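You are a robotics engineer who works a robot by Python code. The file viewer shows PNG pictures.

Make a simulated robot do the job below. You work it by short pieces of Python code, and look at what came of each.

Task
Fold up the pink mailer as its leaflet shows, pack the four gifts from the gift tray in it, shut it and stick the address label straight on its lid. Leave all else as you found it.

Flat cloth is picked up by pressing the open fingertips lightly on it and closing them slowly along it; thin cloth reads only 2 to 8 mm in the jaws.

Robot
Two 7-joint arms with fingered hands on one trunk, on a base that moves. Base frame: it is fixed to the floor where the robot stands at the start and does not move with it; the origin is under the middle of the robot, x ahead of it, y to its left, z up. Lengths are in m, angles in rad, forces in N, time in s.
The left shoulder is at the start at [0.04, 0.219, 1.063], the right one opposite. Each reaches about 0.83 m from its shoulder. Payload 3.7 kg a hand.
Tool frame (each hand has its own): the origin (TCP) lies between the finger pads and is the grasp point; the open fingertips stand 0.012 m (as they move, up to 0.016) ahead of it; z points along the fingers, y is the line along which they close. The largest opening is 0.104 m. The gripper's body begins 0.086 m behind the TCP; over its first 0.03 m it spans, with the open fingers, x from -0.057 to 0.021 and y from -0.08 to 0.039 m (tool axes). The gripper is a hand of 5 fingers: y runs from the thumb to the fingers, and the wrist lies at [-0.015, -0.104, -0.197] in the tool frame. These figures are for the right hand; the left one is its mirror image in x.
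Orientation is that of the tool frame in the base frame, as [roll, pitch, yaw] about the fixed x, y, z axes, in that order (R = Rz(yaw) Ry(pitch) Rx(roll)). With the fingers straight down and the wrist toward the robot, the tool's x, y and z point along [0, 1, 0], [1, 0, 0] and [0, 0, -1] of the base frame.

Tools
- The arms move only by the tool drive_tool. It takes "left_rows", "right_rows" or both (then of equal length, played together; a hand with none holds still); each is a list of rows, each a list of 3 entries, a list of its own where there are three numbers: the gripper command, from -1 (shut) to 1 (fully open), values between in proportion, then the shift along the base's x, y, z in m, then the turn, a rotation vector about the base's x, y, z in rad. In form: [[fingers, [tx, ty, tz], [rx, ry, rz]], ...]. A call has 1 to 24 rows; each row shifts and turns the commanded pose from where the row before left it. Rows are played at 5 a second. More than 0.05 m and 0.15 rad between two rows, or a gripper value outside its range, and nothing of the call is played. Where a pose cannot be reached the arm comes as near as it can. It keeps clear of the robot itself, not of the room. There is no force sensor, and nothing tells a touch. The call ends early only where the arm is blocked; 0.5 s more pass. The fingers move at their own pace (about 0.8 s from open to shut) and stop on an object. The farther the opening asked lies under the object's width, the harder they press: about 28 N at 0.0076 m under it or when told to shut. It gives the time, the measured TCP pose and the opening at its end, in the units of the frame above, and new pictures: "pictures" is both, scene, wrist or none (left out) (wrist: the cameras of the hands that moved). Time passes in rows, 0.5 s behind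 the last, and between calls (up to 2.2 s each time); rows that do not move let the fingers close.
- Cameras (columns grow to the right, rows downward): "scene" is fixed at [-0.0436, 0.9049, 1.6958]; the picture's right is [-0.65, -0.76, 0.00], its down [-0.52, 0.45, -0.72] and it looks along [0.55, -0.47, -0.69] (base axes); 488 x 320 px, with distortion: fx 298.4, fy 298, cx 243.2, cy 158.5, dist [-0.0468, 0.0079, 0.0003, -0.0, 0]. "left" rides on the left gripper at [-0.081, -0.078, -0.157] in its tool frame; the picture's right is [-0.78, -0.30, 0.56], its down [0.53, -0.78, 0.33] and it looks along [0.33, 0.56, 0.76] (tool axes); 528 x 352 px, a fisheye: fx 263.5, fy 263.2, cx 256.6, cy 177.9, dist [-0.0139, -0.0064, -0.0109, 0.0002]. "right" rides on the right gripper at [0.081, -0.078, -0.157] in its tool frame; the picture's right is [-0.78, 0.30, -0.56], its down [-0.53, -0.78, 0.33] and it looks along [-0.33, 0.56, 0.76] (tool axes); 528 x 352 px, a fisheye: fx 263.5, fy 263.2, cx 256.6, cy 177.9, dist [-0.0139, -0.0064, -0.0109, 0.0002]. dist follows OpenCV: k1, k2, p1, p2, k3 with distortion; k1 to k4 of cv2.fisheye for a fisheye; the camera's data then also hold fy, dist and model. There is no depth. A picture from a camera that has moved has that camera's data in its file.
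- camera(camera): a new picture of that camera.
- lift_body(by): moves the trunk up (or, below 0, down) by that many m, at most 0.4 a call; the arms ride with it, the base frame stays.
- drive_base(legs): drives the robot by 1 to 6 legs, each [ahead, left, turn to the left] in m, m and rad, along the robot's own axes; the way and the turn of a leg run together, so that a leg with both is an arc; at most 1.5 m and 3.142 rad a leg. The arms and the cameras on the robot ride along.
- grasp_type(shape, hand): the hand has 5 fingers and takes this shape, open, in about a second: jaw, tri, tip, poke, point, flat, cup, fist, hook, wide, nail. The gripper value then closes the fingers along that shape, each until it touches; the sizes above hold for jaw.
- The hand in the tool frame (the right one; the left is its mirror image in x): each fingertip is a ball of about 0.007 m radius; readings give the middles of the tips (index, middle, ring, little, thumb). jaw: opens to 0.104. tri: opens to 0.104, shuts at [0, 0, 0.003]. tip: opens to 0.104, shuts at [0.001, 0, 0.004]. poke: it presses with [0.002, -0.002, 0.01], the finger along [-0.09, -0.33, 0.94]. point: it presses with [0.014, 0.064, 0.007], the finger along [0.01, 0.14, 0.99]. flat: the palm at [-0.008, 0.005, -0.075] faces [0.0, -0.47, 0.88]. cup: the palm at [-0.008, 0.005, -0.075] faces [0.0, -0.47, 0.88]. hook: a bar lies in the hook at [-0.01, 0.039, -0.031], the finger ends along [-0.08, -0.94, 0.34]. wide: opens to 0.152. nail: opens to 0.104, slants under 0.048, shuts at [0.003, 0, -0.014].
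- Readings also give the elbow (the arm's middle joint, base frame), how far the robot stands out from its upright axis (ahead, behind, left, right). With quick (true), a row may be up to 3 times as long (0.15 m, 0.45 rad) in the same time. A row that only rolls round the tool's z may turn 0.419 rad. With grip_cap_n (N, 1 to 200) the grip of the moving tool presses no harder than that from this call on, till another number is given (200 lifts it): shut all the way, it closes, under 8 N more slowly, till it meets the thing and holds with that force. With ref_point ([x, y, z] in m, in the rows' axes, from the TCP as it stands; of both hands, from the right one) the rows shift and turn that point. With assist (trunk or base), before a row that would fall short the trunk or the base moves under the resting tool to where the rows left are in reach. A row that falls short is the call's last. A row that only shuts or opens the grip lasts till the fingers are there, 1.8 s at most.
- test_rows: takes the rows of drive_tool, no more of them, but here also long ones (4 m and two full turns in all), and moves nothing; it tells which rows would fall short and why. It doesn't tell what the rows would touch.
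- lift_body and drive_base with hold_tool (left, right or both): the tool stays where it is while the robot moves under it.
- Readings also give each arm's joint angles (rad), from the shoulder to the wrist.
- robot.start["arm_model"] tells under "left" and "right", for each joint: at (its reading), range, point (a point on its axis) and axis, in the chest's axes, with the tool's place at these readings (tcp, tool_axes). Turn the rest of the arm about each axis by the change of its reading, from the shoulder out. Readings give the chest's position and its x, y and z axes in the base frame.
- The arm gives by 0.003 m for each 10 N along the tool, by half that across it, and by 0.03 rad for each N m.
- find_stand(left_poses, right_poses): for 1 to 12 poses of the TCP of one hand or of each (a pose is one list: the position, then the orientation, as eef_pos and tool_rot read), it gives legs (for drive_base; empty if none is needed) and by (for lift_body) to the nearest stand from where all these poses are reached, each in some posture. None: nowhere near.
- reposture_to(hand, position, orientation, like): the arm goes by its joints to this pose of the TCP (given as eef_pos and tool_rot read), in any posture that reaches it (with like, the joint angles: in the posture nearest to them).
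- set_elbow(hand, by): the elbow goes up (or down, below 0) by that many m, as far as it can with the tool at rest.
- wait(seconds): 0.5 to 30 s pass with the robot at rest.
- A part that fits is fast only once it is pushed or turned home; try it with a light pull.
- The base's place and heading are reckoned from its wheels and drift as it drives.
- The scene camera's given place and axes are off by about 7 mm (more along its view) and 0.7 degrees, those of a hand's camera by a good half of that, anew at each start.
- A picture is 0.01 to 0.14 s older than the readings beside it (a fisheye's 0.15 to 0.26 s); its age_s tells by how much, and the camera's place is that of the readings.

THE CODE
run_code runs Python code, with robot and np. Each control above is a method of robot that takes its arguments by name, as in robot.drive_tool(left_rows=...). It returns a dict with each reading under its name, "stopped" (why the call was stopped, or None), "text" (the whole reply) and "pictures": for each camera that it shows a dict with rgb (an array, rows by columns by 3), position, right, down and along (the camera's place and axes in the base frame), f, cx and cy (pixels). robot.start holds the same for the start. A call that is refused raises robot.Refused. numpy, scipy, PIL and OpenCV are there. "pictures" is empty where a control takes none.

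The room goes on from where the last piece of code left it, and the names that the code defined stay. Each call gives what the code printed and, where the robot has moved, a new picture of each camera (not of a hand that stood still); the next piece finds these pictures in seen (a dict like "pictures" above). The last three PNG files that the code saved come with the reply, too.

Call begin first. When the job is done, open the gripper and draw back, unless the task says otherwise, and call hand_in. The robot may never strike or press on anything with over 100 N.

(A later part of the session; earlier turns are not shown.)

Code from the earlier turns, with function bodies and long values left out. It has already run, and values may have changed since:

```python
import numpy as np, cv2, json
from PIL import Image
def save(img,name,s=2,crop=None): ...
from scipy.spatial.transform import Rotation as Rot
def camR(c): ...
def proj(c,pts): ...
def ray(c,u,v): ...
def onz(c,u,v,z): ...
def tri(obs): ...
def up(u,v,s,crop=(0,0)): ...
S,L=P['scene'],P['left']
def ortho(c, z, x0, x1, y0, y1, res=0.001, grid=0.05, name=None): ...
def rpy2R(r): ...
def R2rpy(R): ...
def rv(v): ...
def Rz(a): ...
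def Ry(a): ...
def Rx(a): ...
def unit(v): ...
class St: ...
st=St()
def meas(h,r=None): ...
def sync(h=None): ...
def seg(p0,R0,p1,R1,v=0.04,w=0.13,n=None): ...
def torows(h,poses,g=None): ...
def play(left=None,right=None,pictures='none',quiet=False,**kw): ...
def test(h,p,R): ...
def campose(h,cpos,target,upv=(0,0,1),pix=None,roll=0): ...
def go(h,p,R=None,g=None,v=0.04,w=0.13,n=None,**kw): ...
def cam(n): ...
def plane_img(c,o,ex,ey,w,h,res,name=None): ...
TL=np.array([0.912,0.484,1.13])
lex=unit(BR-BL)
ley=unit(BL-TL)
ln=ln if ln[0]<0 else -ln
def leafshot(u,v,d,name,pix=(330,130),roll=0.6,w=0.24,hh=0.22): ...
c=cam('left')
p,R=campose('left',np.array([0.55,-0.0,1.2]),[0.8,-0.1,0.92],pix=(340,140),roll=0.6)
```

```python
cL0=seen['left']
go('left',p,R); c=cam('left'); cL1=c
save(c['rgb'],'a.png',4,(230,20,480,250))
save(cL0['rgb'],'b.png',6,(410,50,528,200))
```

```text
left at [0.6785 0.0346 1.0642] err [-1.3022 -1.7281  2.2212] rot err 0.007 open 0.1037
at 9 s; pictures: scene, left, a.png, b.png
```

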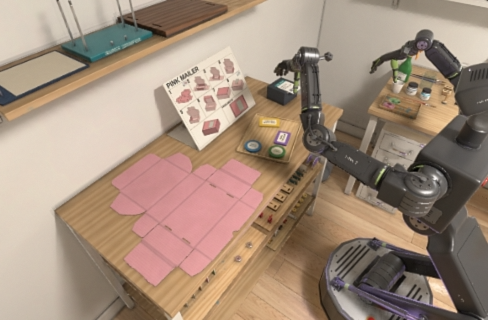

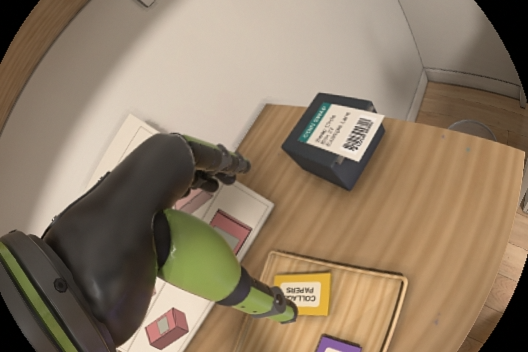

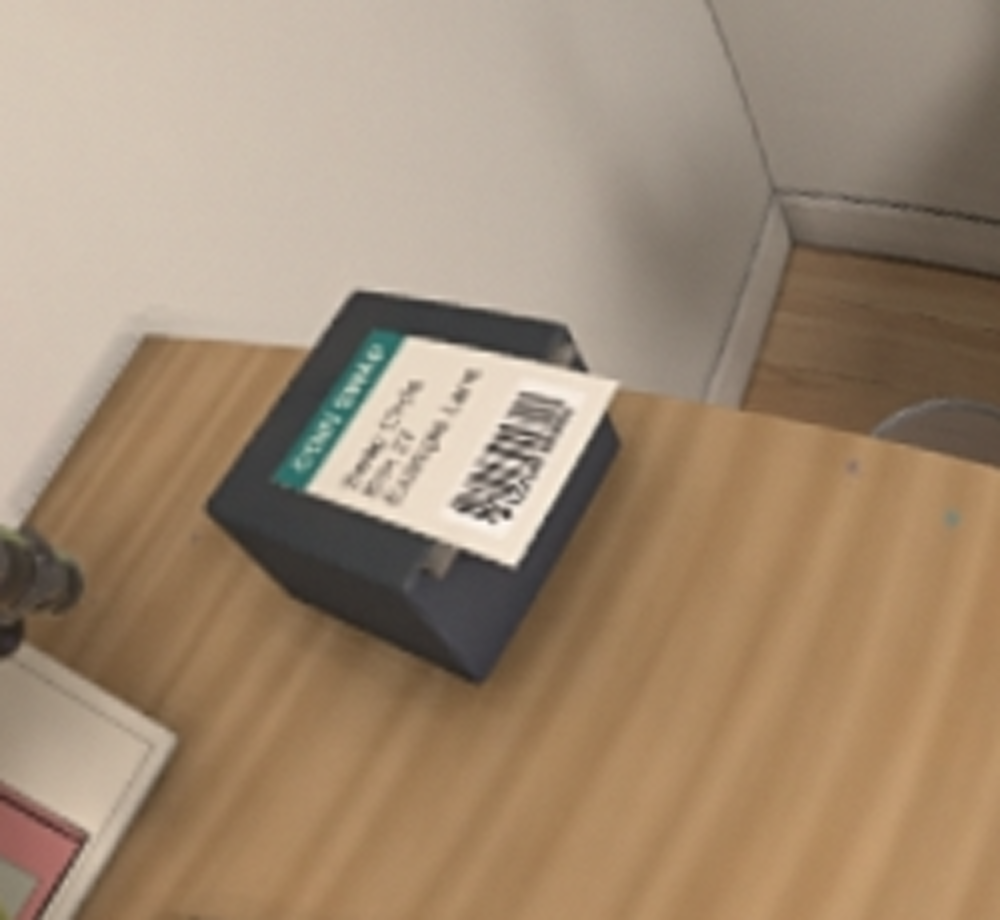

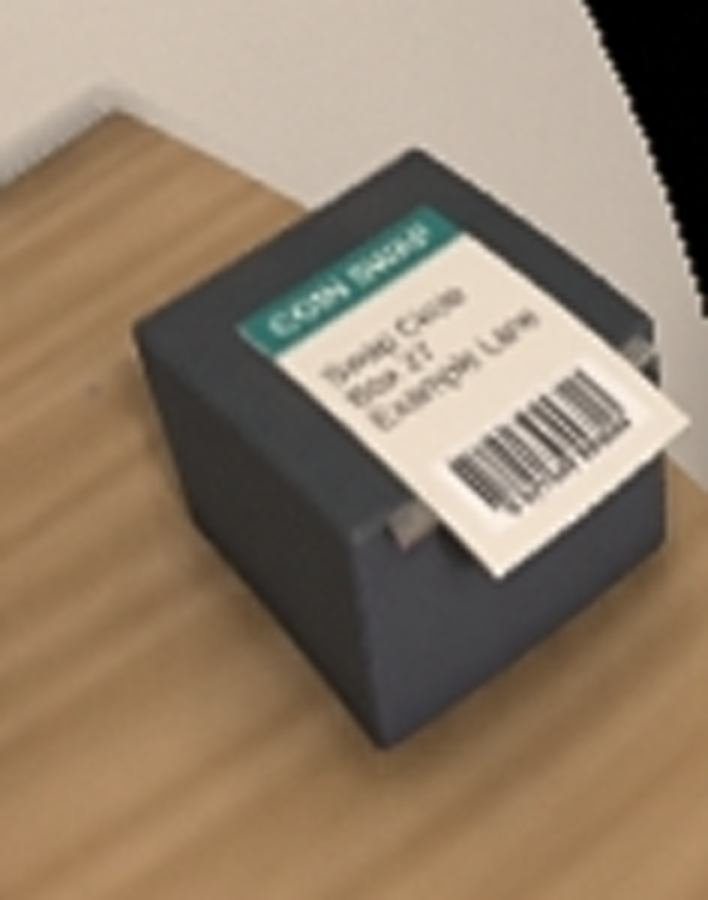

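```python
A=[(272,480),(372,330),(620,381),(515,568)]; B=[(235,325),(430,205),(692,422),(497,578)]
for a,b in zip(A,B): print(tri([(cL1,*up(*a,4,(230,20))),(cL0,*up(*b,6,(410,50)))]))
Rdown=np.array([[0,1,0],[1,0,0],[0,0,-1.]])
go('left',[0.45,0.3,1.12],Rdown)
p,R=campose('left',np.array([0.25,0.42,1.3]),[0.3,1.0,0.8],pix=(330,140),roll=0.6)
print(p,R,test('left',p,R)[:300])
```

```text
(array([ 0.8332, -0.0603,  0.9516]), [0.0008743339314282082, 0.0008743339314282376])
(array([ 0.8418, -0.1322,  0.9528]), [0.002006857147652411, 0.0020068571476526543])
(array([ 0.7422, -0.1537,  0.9431]), [0.0013955098990486882, 0.0013955098990487075])
(array([ 0.7292, -0.0778,  0.9454]), [0.0015296968526360044, 0.0015296968526358262])
left at [0.4479 0.2999 1.1232] err [-2.1 -0.1  3.2] rot err 0.004 open 0.1037
[0.1841 0.5448 1.1685] [[-0.9937  0.1036  0.0429]
 [ 0.1112  0.9586  0.262 ]
 [-0.0139  0.2651 -0.9641]] left hand would fall short: row 1 (row 1: joint 1, 6 at its end (1 is at the shoulder); short by 0.198 m and 0.803 rad; another posture of the arm reaches the last pose; with assist the robot looks for a place from which the rows are in reach)
left fingertips at the last pose, as now bent (base fram
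at 12 s; pictures: scene, left
```

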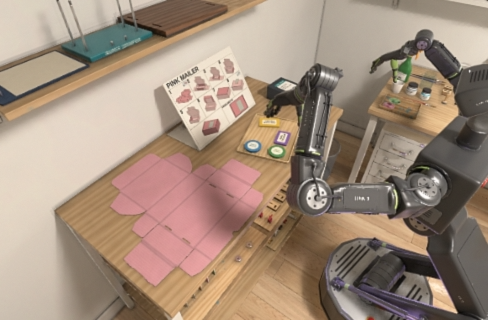

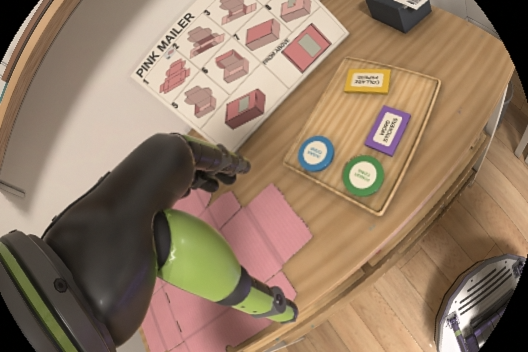

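```python
for p,R in [([0.3,0.6,1.12],Rz(0.9)@Ry(-0.5)@Rdown),([0.3,0.6,1.12],Rz(1.2)@Ry(-0.6)@Rdown)]:
    t=test('left',p,R); print(t[:200])
if t.startswith('every'): go('left',p,R)
```

```text
every row is in reach
left fingertips at the last pose, as now bent (base frame): [[0.336, 0.637, 1.146], [0.324, 0.649, 1.145], [0.31, 0.659, 1.149], [0.291, 0.659, 1.164], [0.268, 0.56, 1.09]]
every row is in reach
left fingertips at the last pose, as now bent (base frame): [[0.323, 0.644, 1.151], [0.307, 0.652, 1.15], [0.291, 0.657, 1.154], [0.272, 0.65, 1.168], [0.282, 0.556, 1.085]]
left at [0.302  0.6004 1.1217] err [2.  0.4 1.7] rot err 0.007 open 0.1037
at 15 s; pictures: scene, left
```

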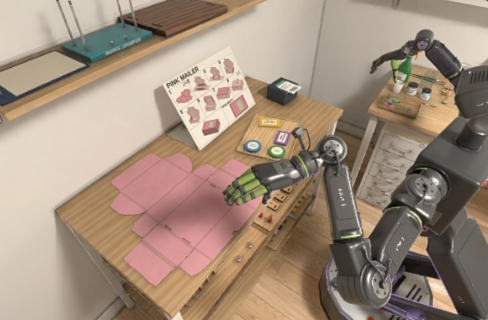

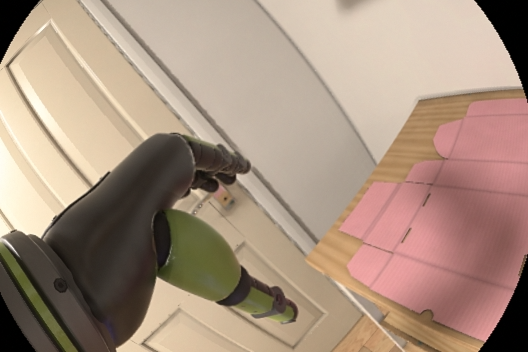

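```python
cA=seen['left']; print('floor/door',onz(cA,362,318,0),onz(cA,340,348,0))
go('left',[0.3,0.62,1.2],Rz(0.8)@Ry(-0.1)@Rdown); cB=cam('left')
print(cB['position'])
save(cB['rgb'],'a.png',2)
```

```text
floor/door [0.2643 1.2249 0.    ] [0.082  1.1616 0.    ]
left at [0.298  0.6214 1.2006] err [-2.   1.4  0.6] rot err 0.008 open 0.1037
[0.2912 0.4994 1.351 ]
at 17 s; pictures: scene, left, a.png
```

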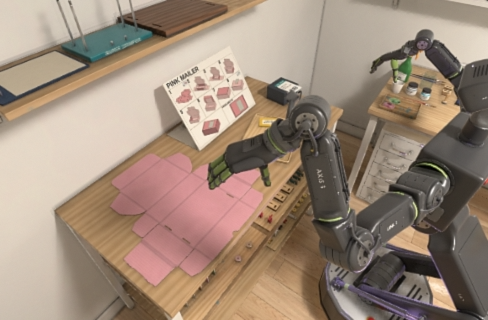

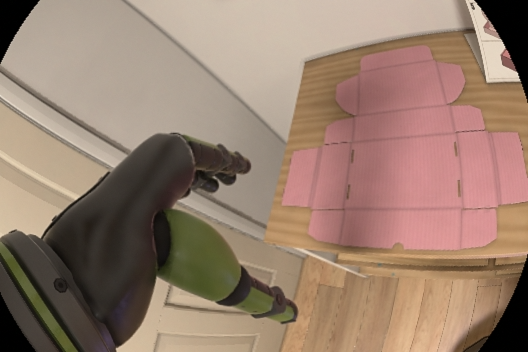

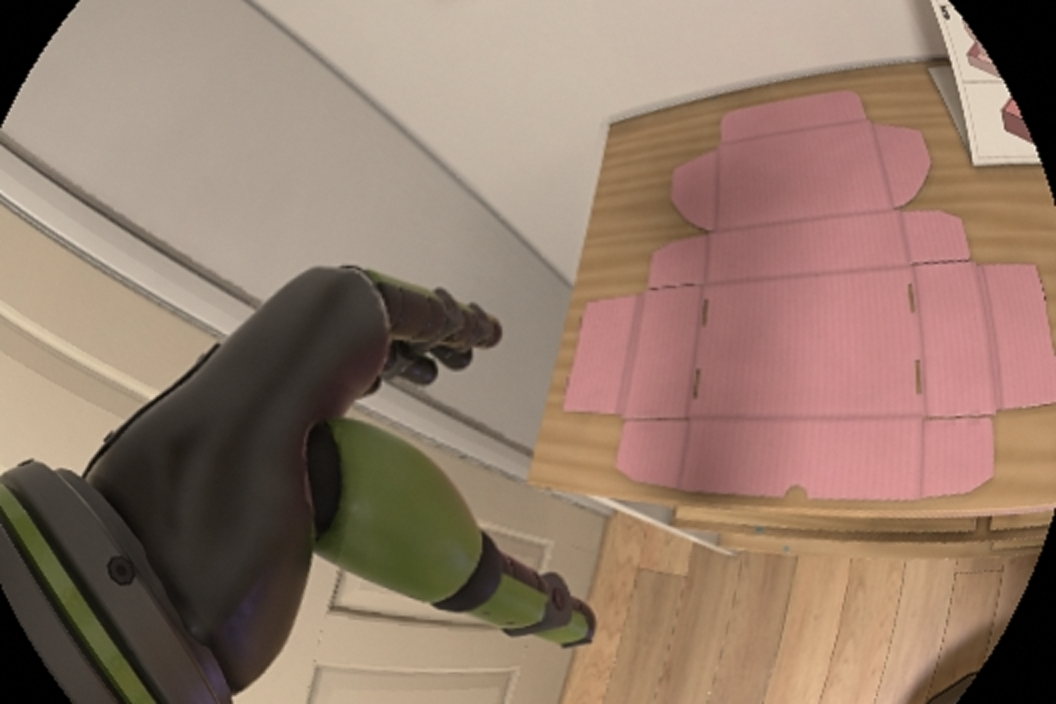

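```python
a=onz(S,*up(165,632,3),0.867); b=onz(S,*up(738,229,3),0.867); c_=onz(S,*up(1028,331,3),0.867); d=onz(S,*up(510,945,3),0.867)
print(a,b,c_,d,np.arctan2(b[0]-a[0],a[1]-b[1]),np.arctan2(c_[0]-d[0],d[1]-c_[1]))
TH=0.227
nv=np.array([np.cos(TH),np.sin(TH),0]); tv=np.array([-np.sin(TH),np.cos(TH),0])
def isect(o):
    A=[];b=[]
    for c,u,v in o:
        r=ray(c,u,v); d=np.array([r@nv,r[2]]); p=np.array([c['position']@nv,c['position'][2]]); m=np.array([-d[1],d[0]]); A.append(m); b.append(m@p)
    return np.linalg.lstsq(np.array(A),np.array(b),rcond=None)[0]
print('shelf lower front edge',isect([(S,*up(400,160,3)),(cL0,32,130)]))
r=ray(cA,225,198); print('handle',(cA['position']+r*(1.08-cA['position']@tv)/(r@tv))@np.array([nv,tv,[0,0,1]]).T)
for q in (a,b,c_,d): print(q@nv,q@tv)
save(cL0['rgb'],'a.png',3,(0,0,200,250))
```

```text
[0.8421 1.0021 0.867 ] [ 1.119  -0.1157  0.867 ] [ 0.557  -0.2518  0.867 ] [0.2897 0.8722 0.867 ] 0.2428260837333959 0.23353206242043886
shelf lower front edge [0.8548 1.3535]
handle [0.4808 1.08   0.9843]
1.0460392346887337 0.786836939750913
1.0642636832361676 -0.3646119784161353
0.4860776024726479 -0.370724399125862
0.4785306064969968 0.7846363662163884
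at 17 s; pictures: a.png
```

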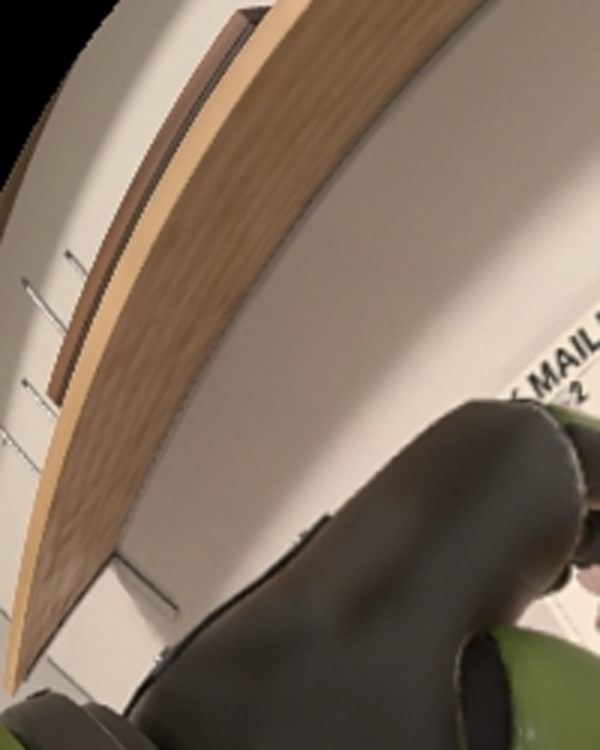

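```python
def ortho2(c,z,o,yaw,x0,x1,y0,y1,res=0.0005,grid=0.05,name=None,alpha=.25):
    xs=np.arange(x1,x0,-res); ys=np.arange(y1,y0,-res)
    X,Y=np.meshgrid(xs,ys,indexing='ij')
    W=np.stack([X,Y,np.zeros_like(X)],-1)@Rz(yaw).T+np.array([o[0],o[1],z])
    uv=proj(c,W).astype(np.float32)
    im=cv2.remap(np.ascontiguousarray(c['rgb']),uv[...,0],uv[...,1],cv2.INTER_CUBIC)
    if grid:
        ov=im.copy()
        gx=np.arange(np.ceil(x0/grid)*grid,x1,grid); gy=np.arange(np.ceil(y0/grid)*grid,y1,grid)
        for x in gx:
            r=int(round((x1-x)/res)); cv2.line(ov,(0,r),(im.shape[1],r),(0,255,255),1)
        for y in gy:
            r=int(round((y1-y)/res)); cv2.line(ov,(r,0),(r,im.shape[0]),(0,255,255),1)
        im=cv2.addWeighted(ov,alpha,im,1-alpha,0)
        for x in gx:
            r=int(round((x1-x)/res)); cv2.putText(im,'%d'%round(x*1000),(2,r-2),0,.4,(0,0,255),1)
        for y in gy:
            r=int(round((y1-y)/res)); cv2.putText(im,'%d'%round(y*1000),(r+2,12),0,.4,(0,0,255),1)
    if name: Image.fromarray(im).save(name)
    return im
go('left',[0.42,0.70,1.05],Rz(0.55)@Ry(0.1)@Rdown); cC=cam('left')
ortho2(cB,0.867,(0.515,0.62),TH,-0.2,0.4,-0.32,0.32,name='a.png')
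ortho2(cC,0.867,(0.515,0.62),TH,-0.2,0.4,-0.32,0.32,name='b.png');
```

```text
left at [0.4197 0.6979 1.0505] err [-0.3 -2.1  0.5] rot err 0.005 open 0.1037
at 19 s; pictures: scene, left, a.png, b.png
```

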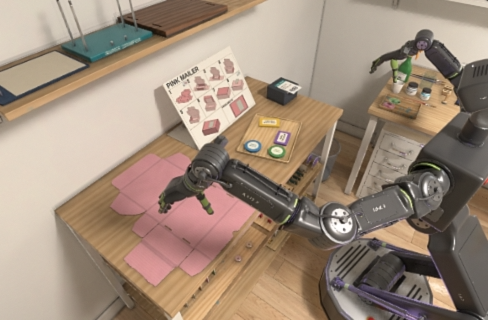

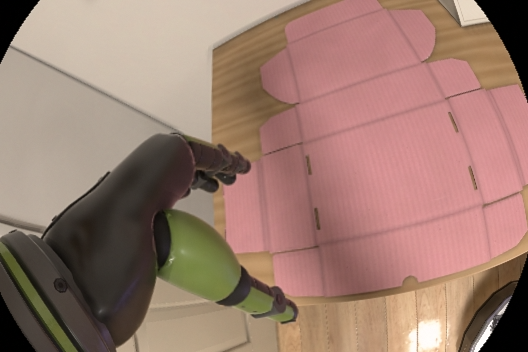

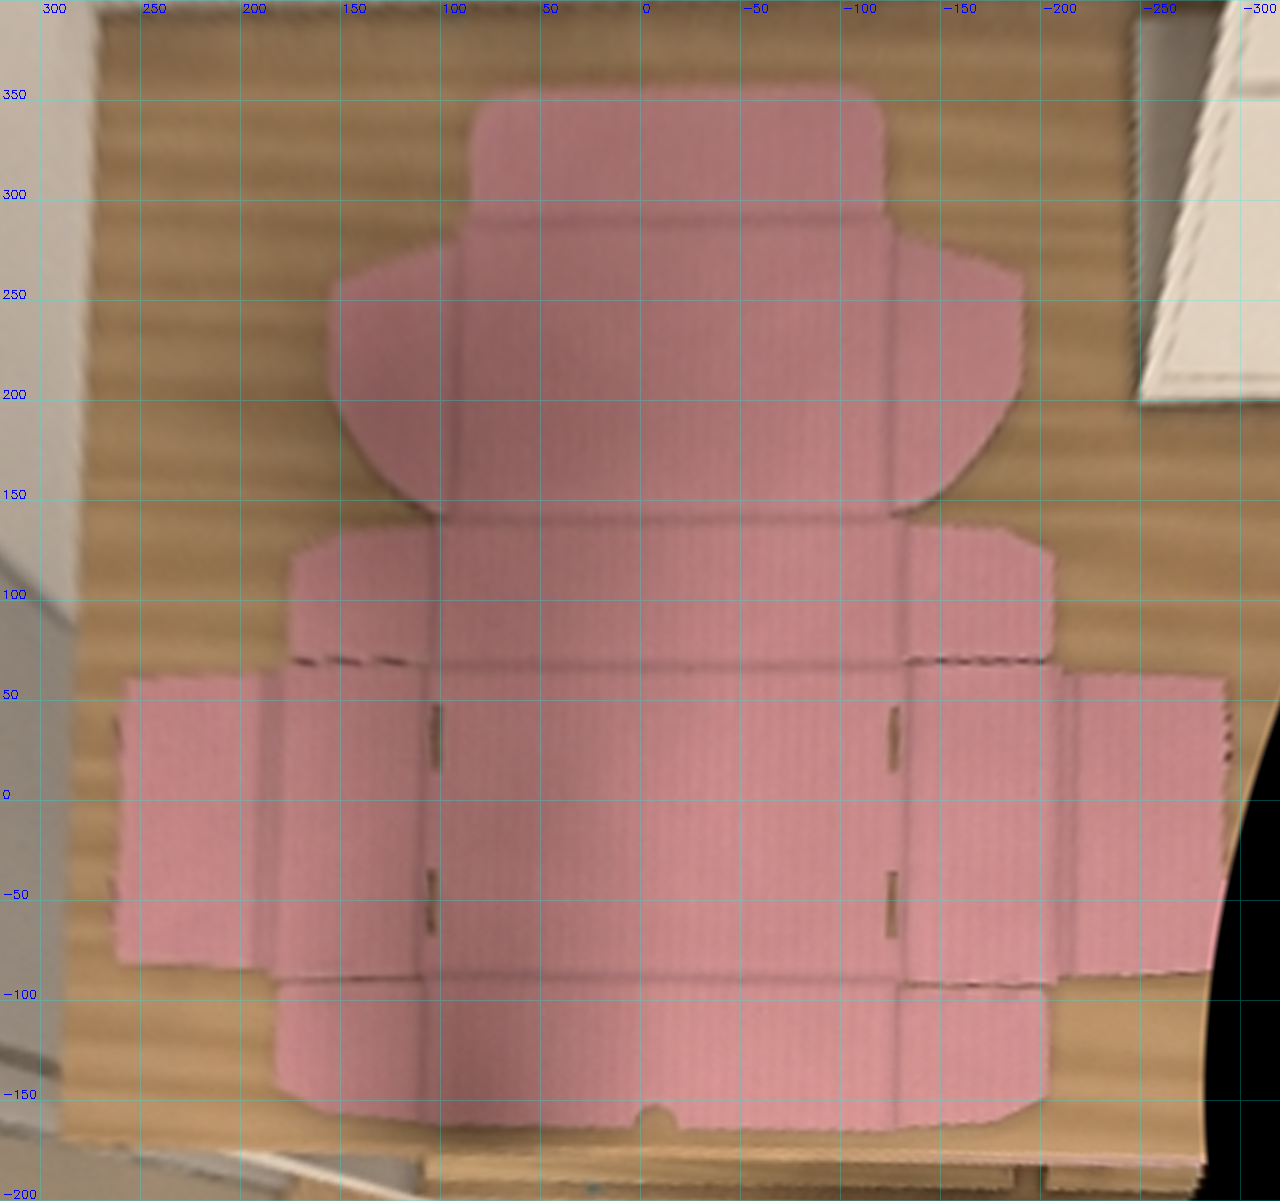

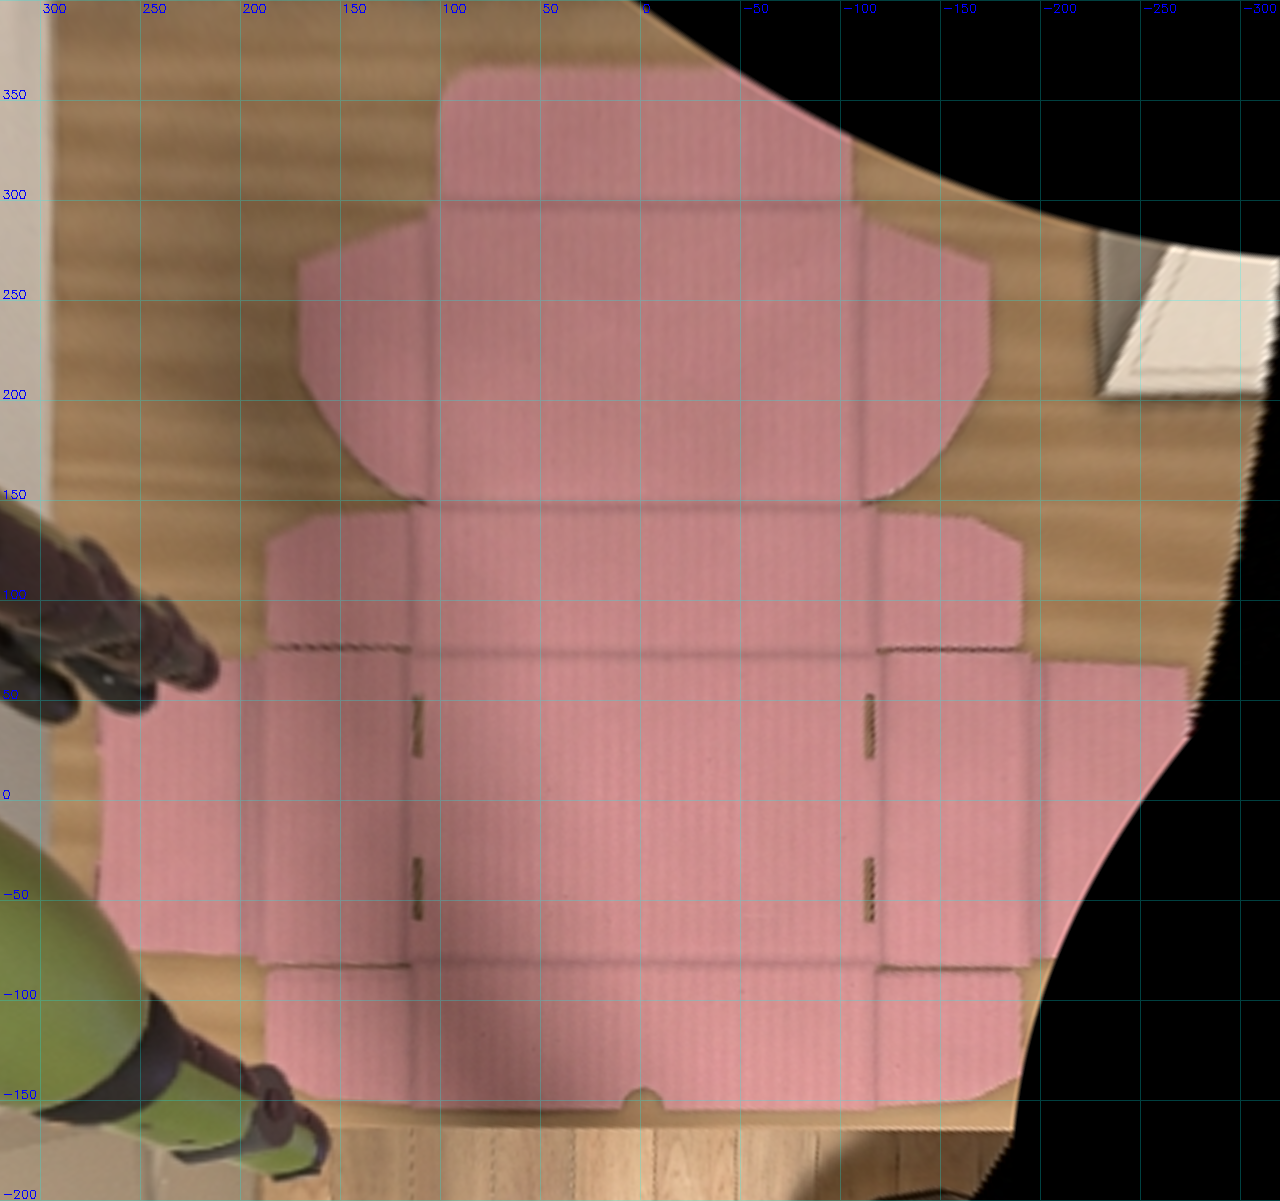

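```python
def both(pl,Rl,pr,Rr,v=0.04,w=0.13,**kw):
    a=seg(*st.cmd['left'],np.array(pl,float),Rl,v,w); b=seg(*st.cmd['right'],np.array(pr,float),Rr,v,w); n=max(len(a),len(b))
    return play(left=seg(*st.cmd['left'],np.array(pl,float),Rl,n=n),right=seg(*st.cmd['right'],np.array(pr,float),Rr,n=n),**kw)
both([0.45,0.22,1.02],Rdown,[0.45,-0.25,1.02],Rdown)
r=robot.lift_body(by=0.13); st.last=r; sync(); print(r['text'])
```

```text
left at [0.448  0.2203 1.02  ] err [-2.   0.3  0. ] rot err 0.001 open 0.1037
right at [ 0.4481 -0.2501  1.0224] err [-1.9 -0.1  2.4] rot err 0.002 open 0.1035
time: 25.3
left_eef_pos: [0.447, 0.2197, 1.1495]
left_tool_rot: [-3.141, 0.0, 1.57]
left_opening: 0.1037
left_shape: jaw
left_fingertips: [[-0.0058, 0.0583, 0.0037], [0.0107, 0.0588, 0.0048], [0.0277, 0.0602, -0.0005], [0.0432, 0.0574, -0.018], [0.0001, -0.0581, 0.0015]]
left_joint angles: [2.215, 1.031, -1.805, 2.119, 1.447, -1.37, 1.098]
left_elbow: [0.1864, 0.4796, 1.3083]
right_eef_pos: [0.4482, -0.2496, 1.15]
right_tool_rot: [3.141, 0.0, 1.573]
right_opening: 0.1035
right_shape: jaw
right_fingertips: [[0.006, 0.0586, 0.0028], [-0.0105, 0.0588, 0.004], [-0.0281, 0.0592, -0.0008], [-0.0425, 0.0571, -0.02], [-0.0002, -0.0596, 0.0016]]
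right_joint angles: [1.386, 0.991, -0.791, 2.101, 1.223, -1.808, 0.897]
right_elbow: [0.2216, -0.4777, 1.1829]
trunk travel left (down, up): [-0.442, 0.03]
robot x, y, heading: [-0.0004, -0.0001, 0.001]
stands out: [0.525, 0.314, 0.55, 0.554]
chest position: [0.0026, 0.0005, 1.2031]
chest axes: [[1.0, 0.0, -0.002], [0.0, 1.0, 0.0001], [0.002, -0.0001, 1.0]]
at 25 s; pictures: scene, right, left
```

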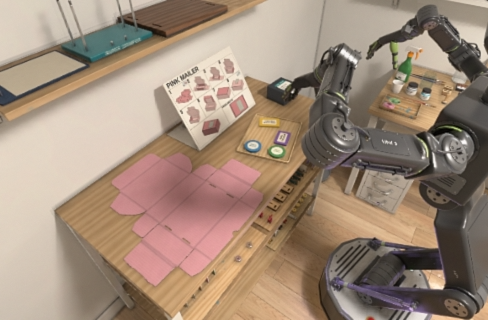

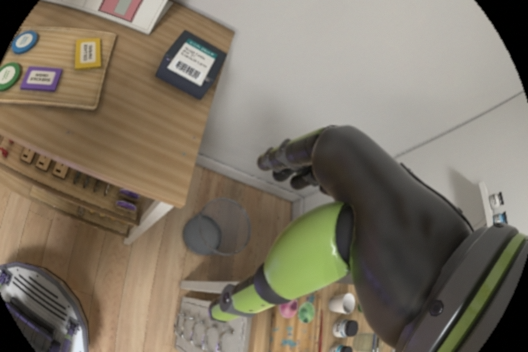

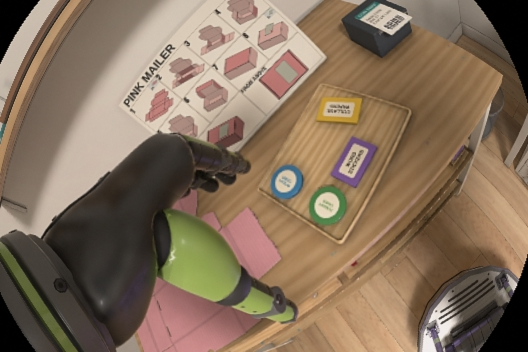

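```python
r=robot.drive_base(legs=[[0,0,0.227],[0.0,0.44,0]]); st.last=r; sync(); print(r['text'])
```

```text
time: 29.2
left_eef_pos: [0.2844, 0.7464, 1.1503]
left_tool_rot: [-3.138, 0.003, 1.791]
left_opening: 0.1037
left_shape: jaw
left_fingertips: [[-0.0058, 0.0583, 0.0037], [0.0107, 0.0588, 0.0048], [0.0277, 0.0602, -0.0005], [0.0432, 0.0574, -0.018], [0.0001, -0.0581, 0.0015]]
left_joint angles: [2.213, 1.03, -1.803, 2.114, 1.449, -1.368, 1.096]
left_elbow: [-0.0258, 0.9473, 1.3073]
right_eef_pos: [0.3893, 0.2891, 1.1516]
right_tool_rot: [-3.139, -0.002, 1.791]
right_opening: 0.1035
right_shape: jaw
right_fingertips: [[0.006, 0.0586, 0.0028], [-0.0105, 0.0588, 0.004], [-0.0281, 0.0592, -0.0008], [-0.0425, 0.0571, -0.02], [-0.0002, -0.0596, 0.0016]]
right_joint angles: [1.388, 0.991, -0.789, 2.1, 1.225, -1.81, 0.895]
right_elbow: [0.2213, 0.0201, 1.1861]
trunk travel left (down, up): [-0.44, 0.031]
robot x, y, heading: [-0.1067, 0.4355, 0.225]
stands out: [0.525, 0.314, 0.548, 0.556]
chest position: [-0.1022, 0.4355, 1.204]
chest axes: [[0.9757, 0.2191, -0.0019], [-0.2191, 0.9757, 0.0016], [0.0022, -0.0012, 1.0]]
at 29 s; pictures: scene, right, left
```

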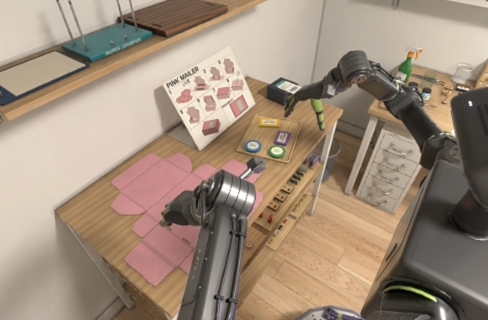

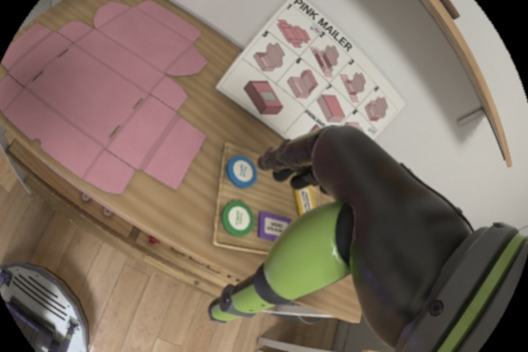

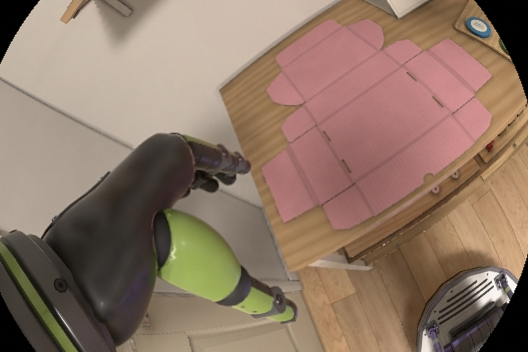

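```python
r=robot.drive_base(legs=[[0.09,0,0]]); st.last=r
WO=np.array([0.5115,0.6172,0.867]); WR=Rz(TH)
def toW(p): return (np.asarray(p)-WO)@WR
def fromW(p): return np.asarray(p)@WR.T+WO
def meas(h,r=None):
    r=r or st.last
    return toW(r[h+'_eef_pos']),WR.T@rpy2R(r[h+'_tool_rot'])
def torows(h,poses,g=None):
    p,R=st.cmd[h]; rows=[]
    for i,q in enumerate(poses):
        gg=q[2] if len(q)>2 else (st.grip[h] if g is None else g)
        rows.append([float(gg),[float(x) for x in WR@(q[0]-p)],[float(x) for x in WR@Rot.from_matrix(q[1]@R.T).as_rotvec()]])
        p,R=q[0],q[1]
    return rows
sync()
CORR={k:np.zeros(6) for k in ('left','right','scene')}
def fixcam(c,k=None):
    k=CORR[c['name']] if k is None else k
    c=dict(c); M=c['M0']; c['position']=c['p0']+k[:3]@M; M=rv(k[3:]).T@M
    c['right'],c['down'],c['along']=M; return c
def camW(c,n):
    c=dict(c); c['name']=n; c['p0']=toW(c['position']); c['M0']=camR(c)@WR; return fixcam(c)
def rest(s=0.5):
    st.last=robot.wait(seconds=s); return st.last
def cam(n): return camW(robot.camera(camera=n)['pictures'][n],n)
def top(c,z=0,x0=-0.2,x1=0.4,y0=-0.32,y1=0.32,res=0.0005,name=None,grid=0.05): return ortho2(c,z,(0,0),0,x0,x1,y0,y1,res,grid,name)
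print(meas('left'),meas('right'),toW(r['chest position']))
shots=[]
MIR=np.diag([1,-1,1.]); MX=np.diag([-1,1,1.])
def mir(p,R): return MIR@np.array(p,float), MIR@R@MX
for p,R in [([-0.08,0.2,0.22],Rdown),([-0.02,0.13,0.14],Rz(0.3)@Rdown),([0.0,0.14,0.2],Rz(-0.6)@Ry(-0.3)@Rdown),([0.05,0.22,0.10],Rz(-0.3)@Ry(-0.2)@Rdown),([-0.1,0.14,0.1],Rz(-0.3)@Ry(-0.5)@Rdown),([-0.05,0.13,0.27],Rz(0.4)@Ry(0.15)@Rdown)]:
    print(test('left',p,R)[:90].split('\n')[0],'|',test('right',*mir(p,R))[:90].split('\n')[0])
```

```text
(array([-0.0972,  0.1783,  0.2818]), array([[ 0.0078,  1.    , -0.0056],
       [ 1.    , -0.0078, -0.004 ],
       [-0.004 , -0.0056, -1.    ]])) (array([-0.1017, -0.2913,  0.2842]), array([[ 0.0088,  1.    , -0.0046],
       [ 1.    , -0.0088,  0.    ],
       [ 0.    , -0.0046, -1.    ]])) [-0.5468 -0.0382  0.3356]
every row is in reach | every row is in reach
every row is in reach | every row is in reach
every row is in reach | every row is in reach
every row is in reach | every row is in reach
every row is in reach | every row is in reach
every row is in reach | every row is in reach
at 31 s; pictures: scene, right, left
```

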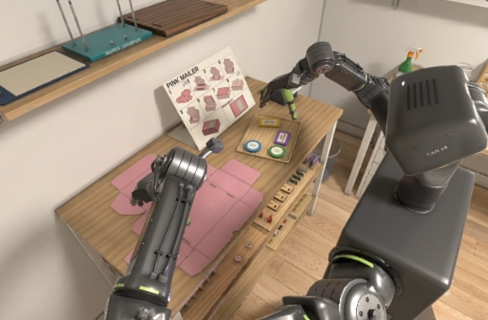

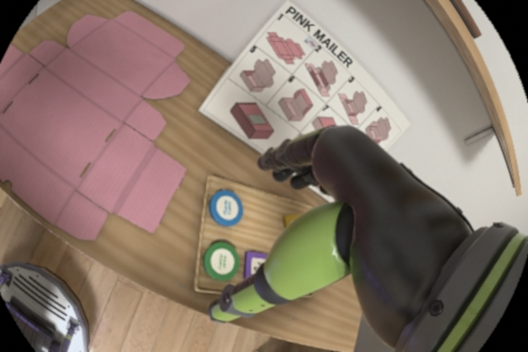

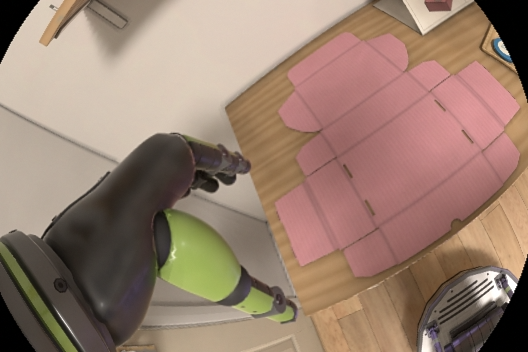

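```python
PL=[([-0.08,0.2,0.22],Rdown),([-0.02,0.13,0.14],Rz(0.3)@Rdown),([0.0,0.14,0.2],Rz(-0.6)@Ry(-0.3)@Rdown),([0.05,0.22,0.10],Rz(-0.3)@Ry(-0.2)@Rdown),([-0.1,0.14,0.1],Rz(-0.3)@Ry(-0.5)@Rdown),([-0.05,0.13,0.27],Rz(0.4)@Ry(0.15)@Rdown)]
for p,R in PL:
    go('left',p,R,quiet=True); rest(); shots.append(cam('left'))
go('left',[-0.1,0.26,0.22],Rdown)
for p,R in PL:
    go('right',*mir(p,R),quiet=True); rest(); shots.append(cam('right'))
go('right',[-0.1,-0.26,0.22],Rdown)
rest(); shots.append(cam('scene'))
ims=[top(c,res=0.002,grid=0) for c in shots[:12]]
Image.fromarray(np.vstack([np.hstack(ims[i:i+4]) for i in (0,4,8)])).save('a.png')
```

```text
left at [-0.1017  0.2604  0.2204] err [-1.7115  0.3703  0.4   ] rot err 0.008 open 0.1038
right at [-0.1042 -0.2631  0.2203] err [-4.1854 -3.1021  0.3   ] rot err 0.005 open 0.1036
at 61 s; pictures: scene, right, left, a.png
```

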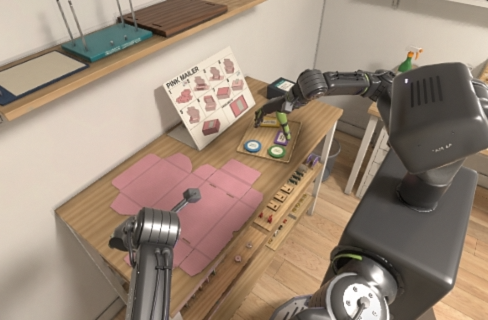

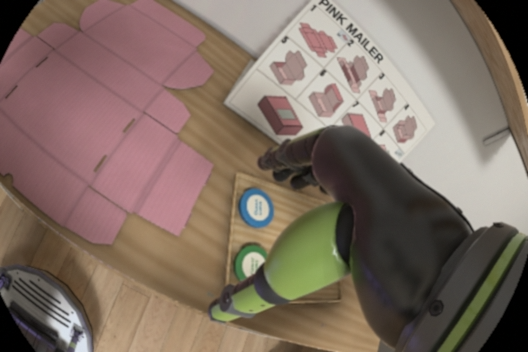

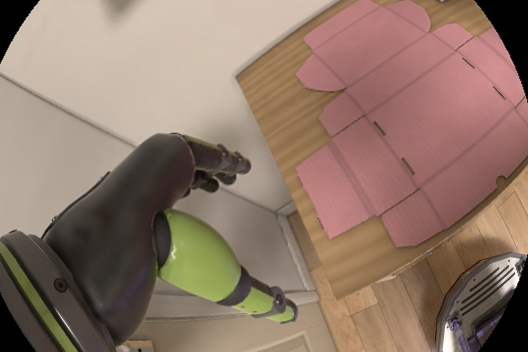

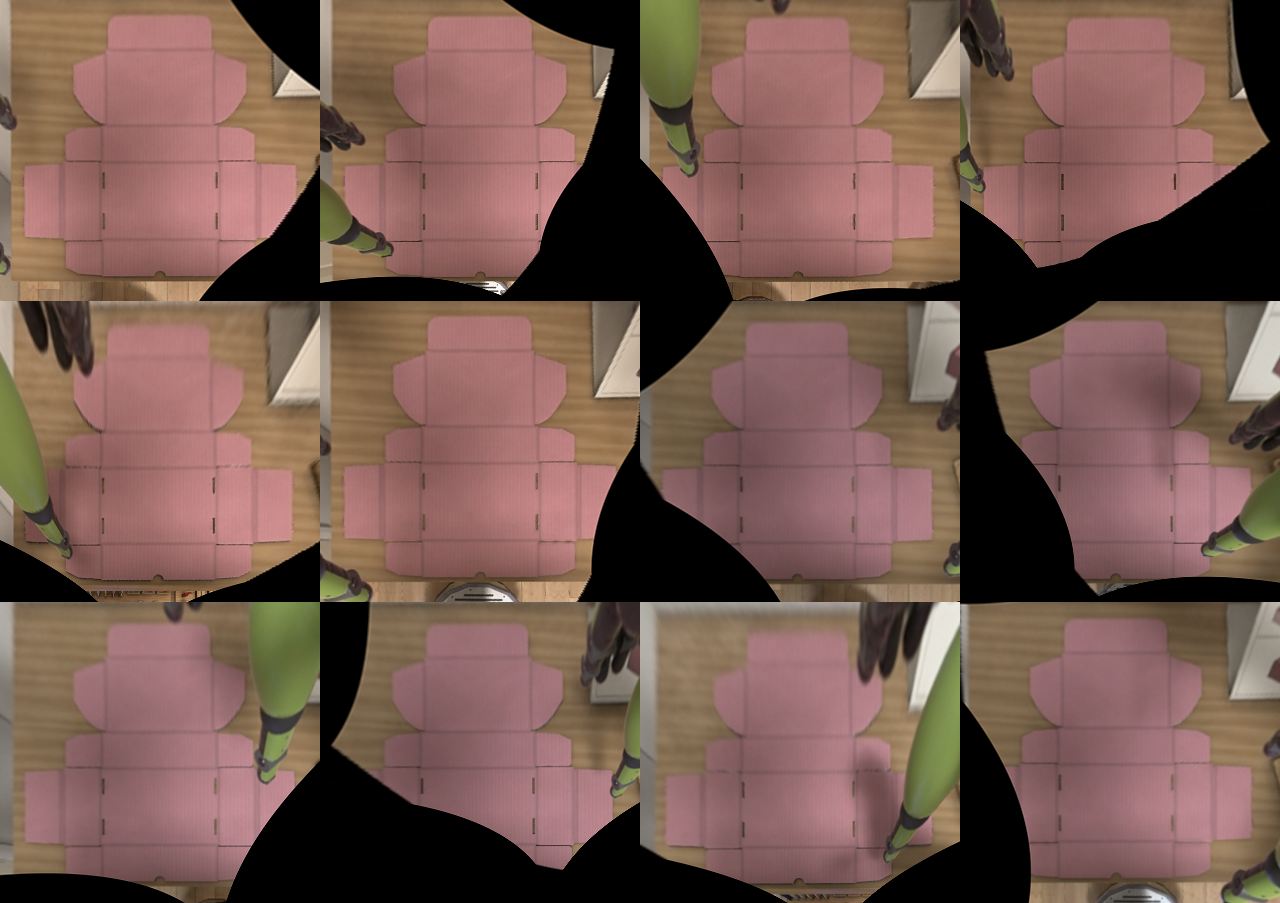

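```python
from scipy.optimize import least_squares
def feat(im):
    f=im.astype(np.float32)+1; return cv2.GaussianBlur((f[...,2]/f[...,1]).clip(0.5,1.3),(0,0),1.0)
res=0.001
O=[top(c,res=res,grid=0) for c in shots]
F=[feat(o) for o in O]
fp=[(0.041,0.113),(-0.041,0.113),(0.041,-0.113),(-0.041,-0.113),(-0.15,0),(0.15,0.115),(0.15,-0.115),(0.27,0.17),(0.27,-0.17),(0.365,0.1),(0.365,-0.1),(0.075,0.19),(0.075,-0.19),(-0.078,0.19),(-0.078,-0.19),(0.07,0.27),(-0.07,0.27),(0.07,-0.27),(-0.07,-0.27),(0.295,0.107),(0.295,-0.107),(-0.14,0.18),(-0.14,-0.18),(0.135,0.18),(0.135,-0.18)]
obs=[]
for j,(x,y) in enumerate(fp):
    r0=int(round((0.4-x)/res)); c0=int(round((0.32-y)/res)); hw=22; sw=18
    ref=2 if y<-0.2 else (0 if y>0.2 else 5)
    T=F[ref][r0-hw:r0+hw+1,c0-hw:c0+hw+1]
    for i in range(len(shots)):
        a0=max(r0-hw-sw,0); b0=max(c0-hw-sw,0)
        Wd=F[i][a0:r0+hw+sw+1,b0:c0+hw+sw+1]
        m=cv2.matchTemplate(Wd,T,cv2.TM_CCOEFF_NORMED); _,mx,_,(u,v)=cv2.minMaxLoc(m)
        if mx<(0.7 if j<4 else 0.93) or u in(0,m.shape[1]-1) or v in (0,m.shape[0]-1): continue
        du=0.5*(m[v,u-1]-m[v,u+1])/(m[v,u-1]-2*m[v,u]+m[v,u+1]); dv=0.5*(m[v-1,u]-m[v+1,u])/(m[v-1,u]-2*m[v,u]+m[v+1,u])
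        X=np.array([0.4-(a0+v+dv+hw)*res,0.32-(b0+u+du+hw)*res,0])
        obs.append((i,j,proj(shots[i],X)))
print(len(obs),np.bincount([o[0] for o in obs]))
nS=len(shots); nF=len(fp)
def unpack(x): return {'left':x[0:6],'right':x[6:12],'scene':x[12:18]},x[18:21],x[21:21+2*nF].reshape(-1,2),x[21+2*nF:].reshape(-1,6)
def resid(x):
    K,z,Q,N=unpack(x); out=[]
    for i in range(nS):
        c=fixcam(shots[i],K[shots[i]['name']]+N[i]); oo=[o for o in obs if o[0]==i]
        if not oo: continue
        q=Q[[o[1] for o in oo]]; X=np.c_[q,z[0]+q@z[1:]]
        out.append((proj(c,X)-np.array([o[2] for o in oo])).ravel()/0.35)
    sg=np.array([.003]*3+[.005]*3)
    out+= [K['left']/sg,K['right']/sg,K['scene']/sg/3,z[1:]/0.002,(N/np.array([.0007]*3+[.002]*3)).ravel()]
    return np.concatenate(out)
x0=np.r_[np.zeros(21),np.array(fp).ravel(),np.zeros(6*nS)]
sol=least_squares(resid,x0,loss='soft_l1',x_scale=0.001)
K,z,Q,N=unpack(sol.x); print(K,z,np.median(np.abs(sol.fun[:2*len(obs)]))*0.35); print(N*1000)
cov=np.linalg.inv(sol.jac.T@sol.jac); print(np.sqrt(np.diag(cov))[:21]*1000)
```

```text
232 [21 16 20 15 19 23 21 16 18 15  9 20 19]
{'left': array([ 0.0016, -0.0021,  0.0061, -0.0028,  0.0006,  0.0019]), 'right': array([ 0.0038,  0.0001,  0.0085, -0.    ,  0.0019,  0.0009]), 'scene': array([ 0.0011, -0.    , -0.0007, -0.0049,  0.0006,  0.0057])} [-0.0058 -0.     -0.0003] 0.08362612110894929
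[[ 0.1303  0.3892  0.0829 -0.9397  0.1112  0.557 ]
 [-0.0506  0.1902  0.2871  0.6334 -0.0615 -0.2616]
 [ 0.0939 -0.2001 -0.2888 -0.1442  1.065  -0.1576]
 [ 0.121  -0.0626  0.1598  0.1338  0.0401 -0.1153]
 [-0.6776 -0.3783 -0.7557 -0.1927 -1.7722  0.2204]
 [ 0.2959 -0.0293  0.5317  0.063   0.408   0.0607]
 [ 0.526  -0.2379 -0.8523  2.1021 -0.4697  0.2717]
 [ 0.0401 -0.5531  0.3073  1.7041  1.3177  0.9023]
 [-0.6667  0.0672  0.2344 -1.5521 -0.7807 -0.5677]
 [ 0.0063  0.9791  0.0285 -0.864   0.4057  0.5246]
 [ 0.0531 -0.0832  1.5034 -0.7431  1.5696  0.2734]
 [ 0.0925  0.1098 -0.6389 -0.0338 -1.6326 -1.4742]
 [ 0.0069 -0.     -0.0045 -0.0828  0.0103  0.0949]]
[1.3262 1.0803 1.4617 2.0469 1.8652 2.0385 1.3734 1.1136 1.4486 2.08   1.9955 2.0861 3.7971 4.2513 3.7567 4.1327 3.872  3.3775 1.4169 1.5548 1.5139]
at 61 s; pictures: none, as the robot has not moved
```

```python
for k in K: CORR[k]=K[k].copy()
def tips(h,r=None):
    p,R=meas(h,r); return p+np.array((r or st.last)[h+'_fingertips'])@R.T
def draw(c,s=3,crop=None,pts=None,rad=0.007,lines=None,name=None,col=(0,255,255)):
    crop=crop or (0,0,c['rgb'].shape[1],c['rgb'].shape[0])
    im=cv2.resize(np.ascontiguousarray(c['rgb'][crop[1]:crop[3],crop[0]:crop[2]]),None,fx=s,fy=s,interpolation=cv2.INTER_CUBIC)
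    f=lambda X:(proj(c,X)-crop[:2]+.5)*s-.5
    if pts is not None:
        for q in pts:
            u=f(q); 
            if abs(u).max()<5000: cv2.circle(im,(int(round(u[0])),int(round(u[1]))),max(2,int(round(rad/np.linalg.norm(q-c['position'])*c['f']*s))),col,1,cv2.LINE_AA)
    for L_ in (lines or []):
        L_=np.array(L_)
        for a,b in zip(L_[:-1],L_[1:]):
            u=f(np.linspace(a,b,10))
            if abs(u).max()<5000: cv2.polylines(im,[np.round(u*16).astype(np.int32)],False,col,1,cv2.LINE_AA,4)
    if name: Image.fromarray(im).save(name)
    return im
cl,cr=cam('left'),cam('right')
a=draw(cl,4,(170,120,330,340),tips('left')); b=draw(cr,4,(190,120,350,340),tips('right'))
Image.fromarray(np.hstack([a,b])).save('a.png')
top(fixcam(shots[5]),z=-0.0058,name='b.png');
```

```text
at 61 s; pictures: a.png, b.png
```

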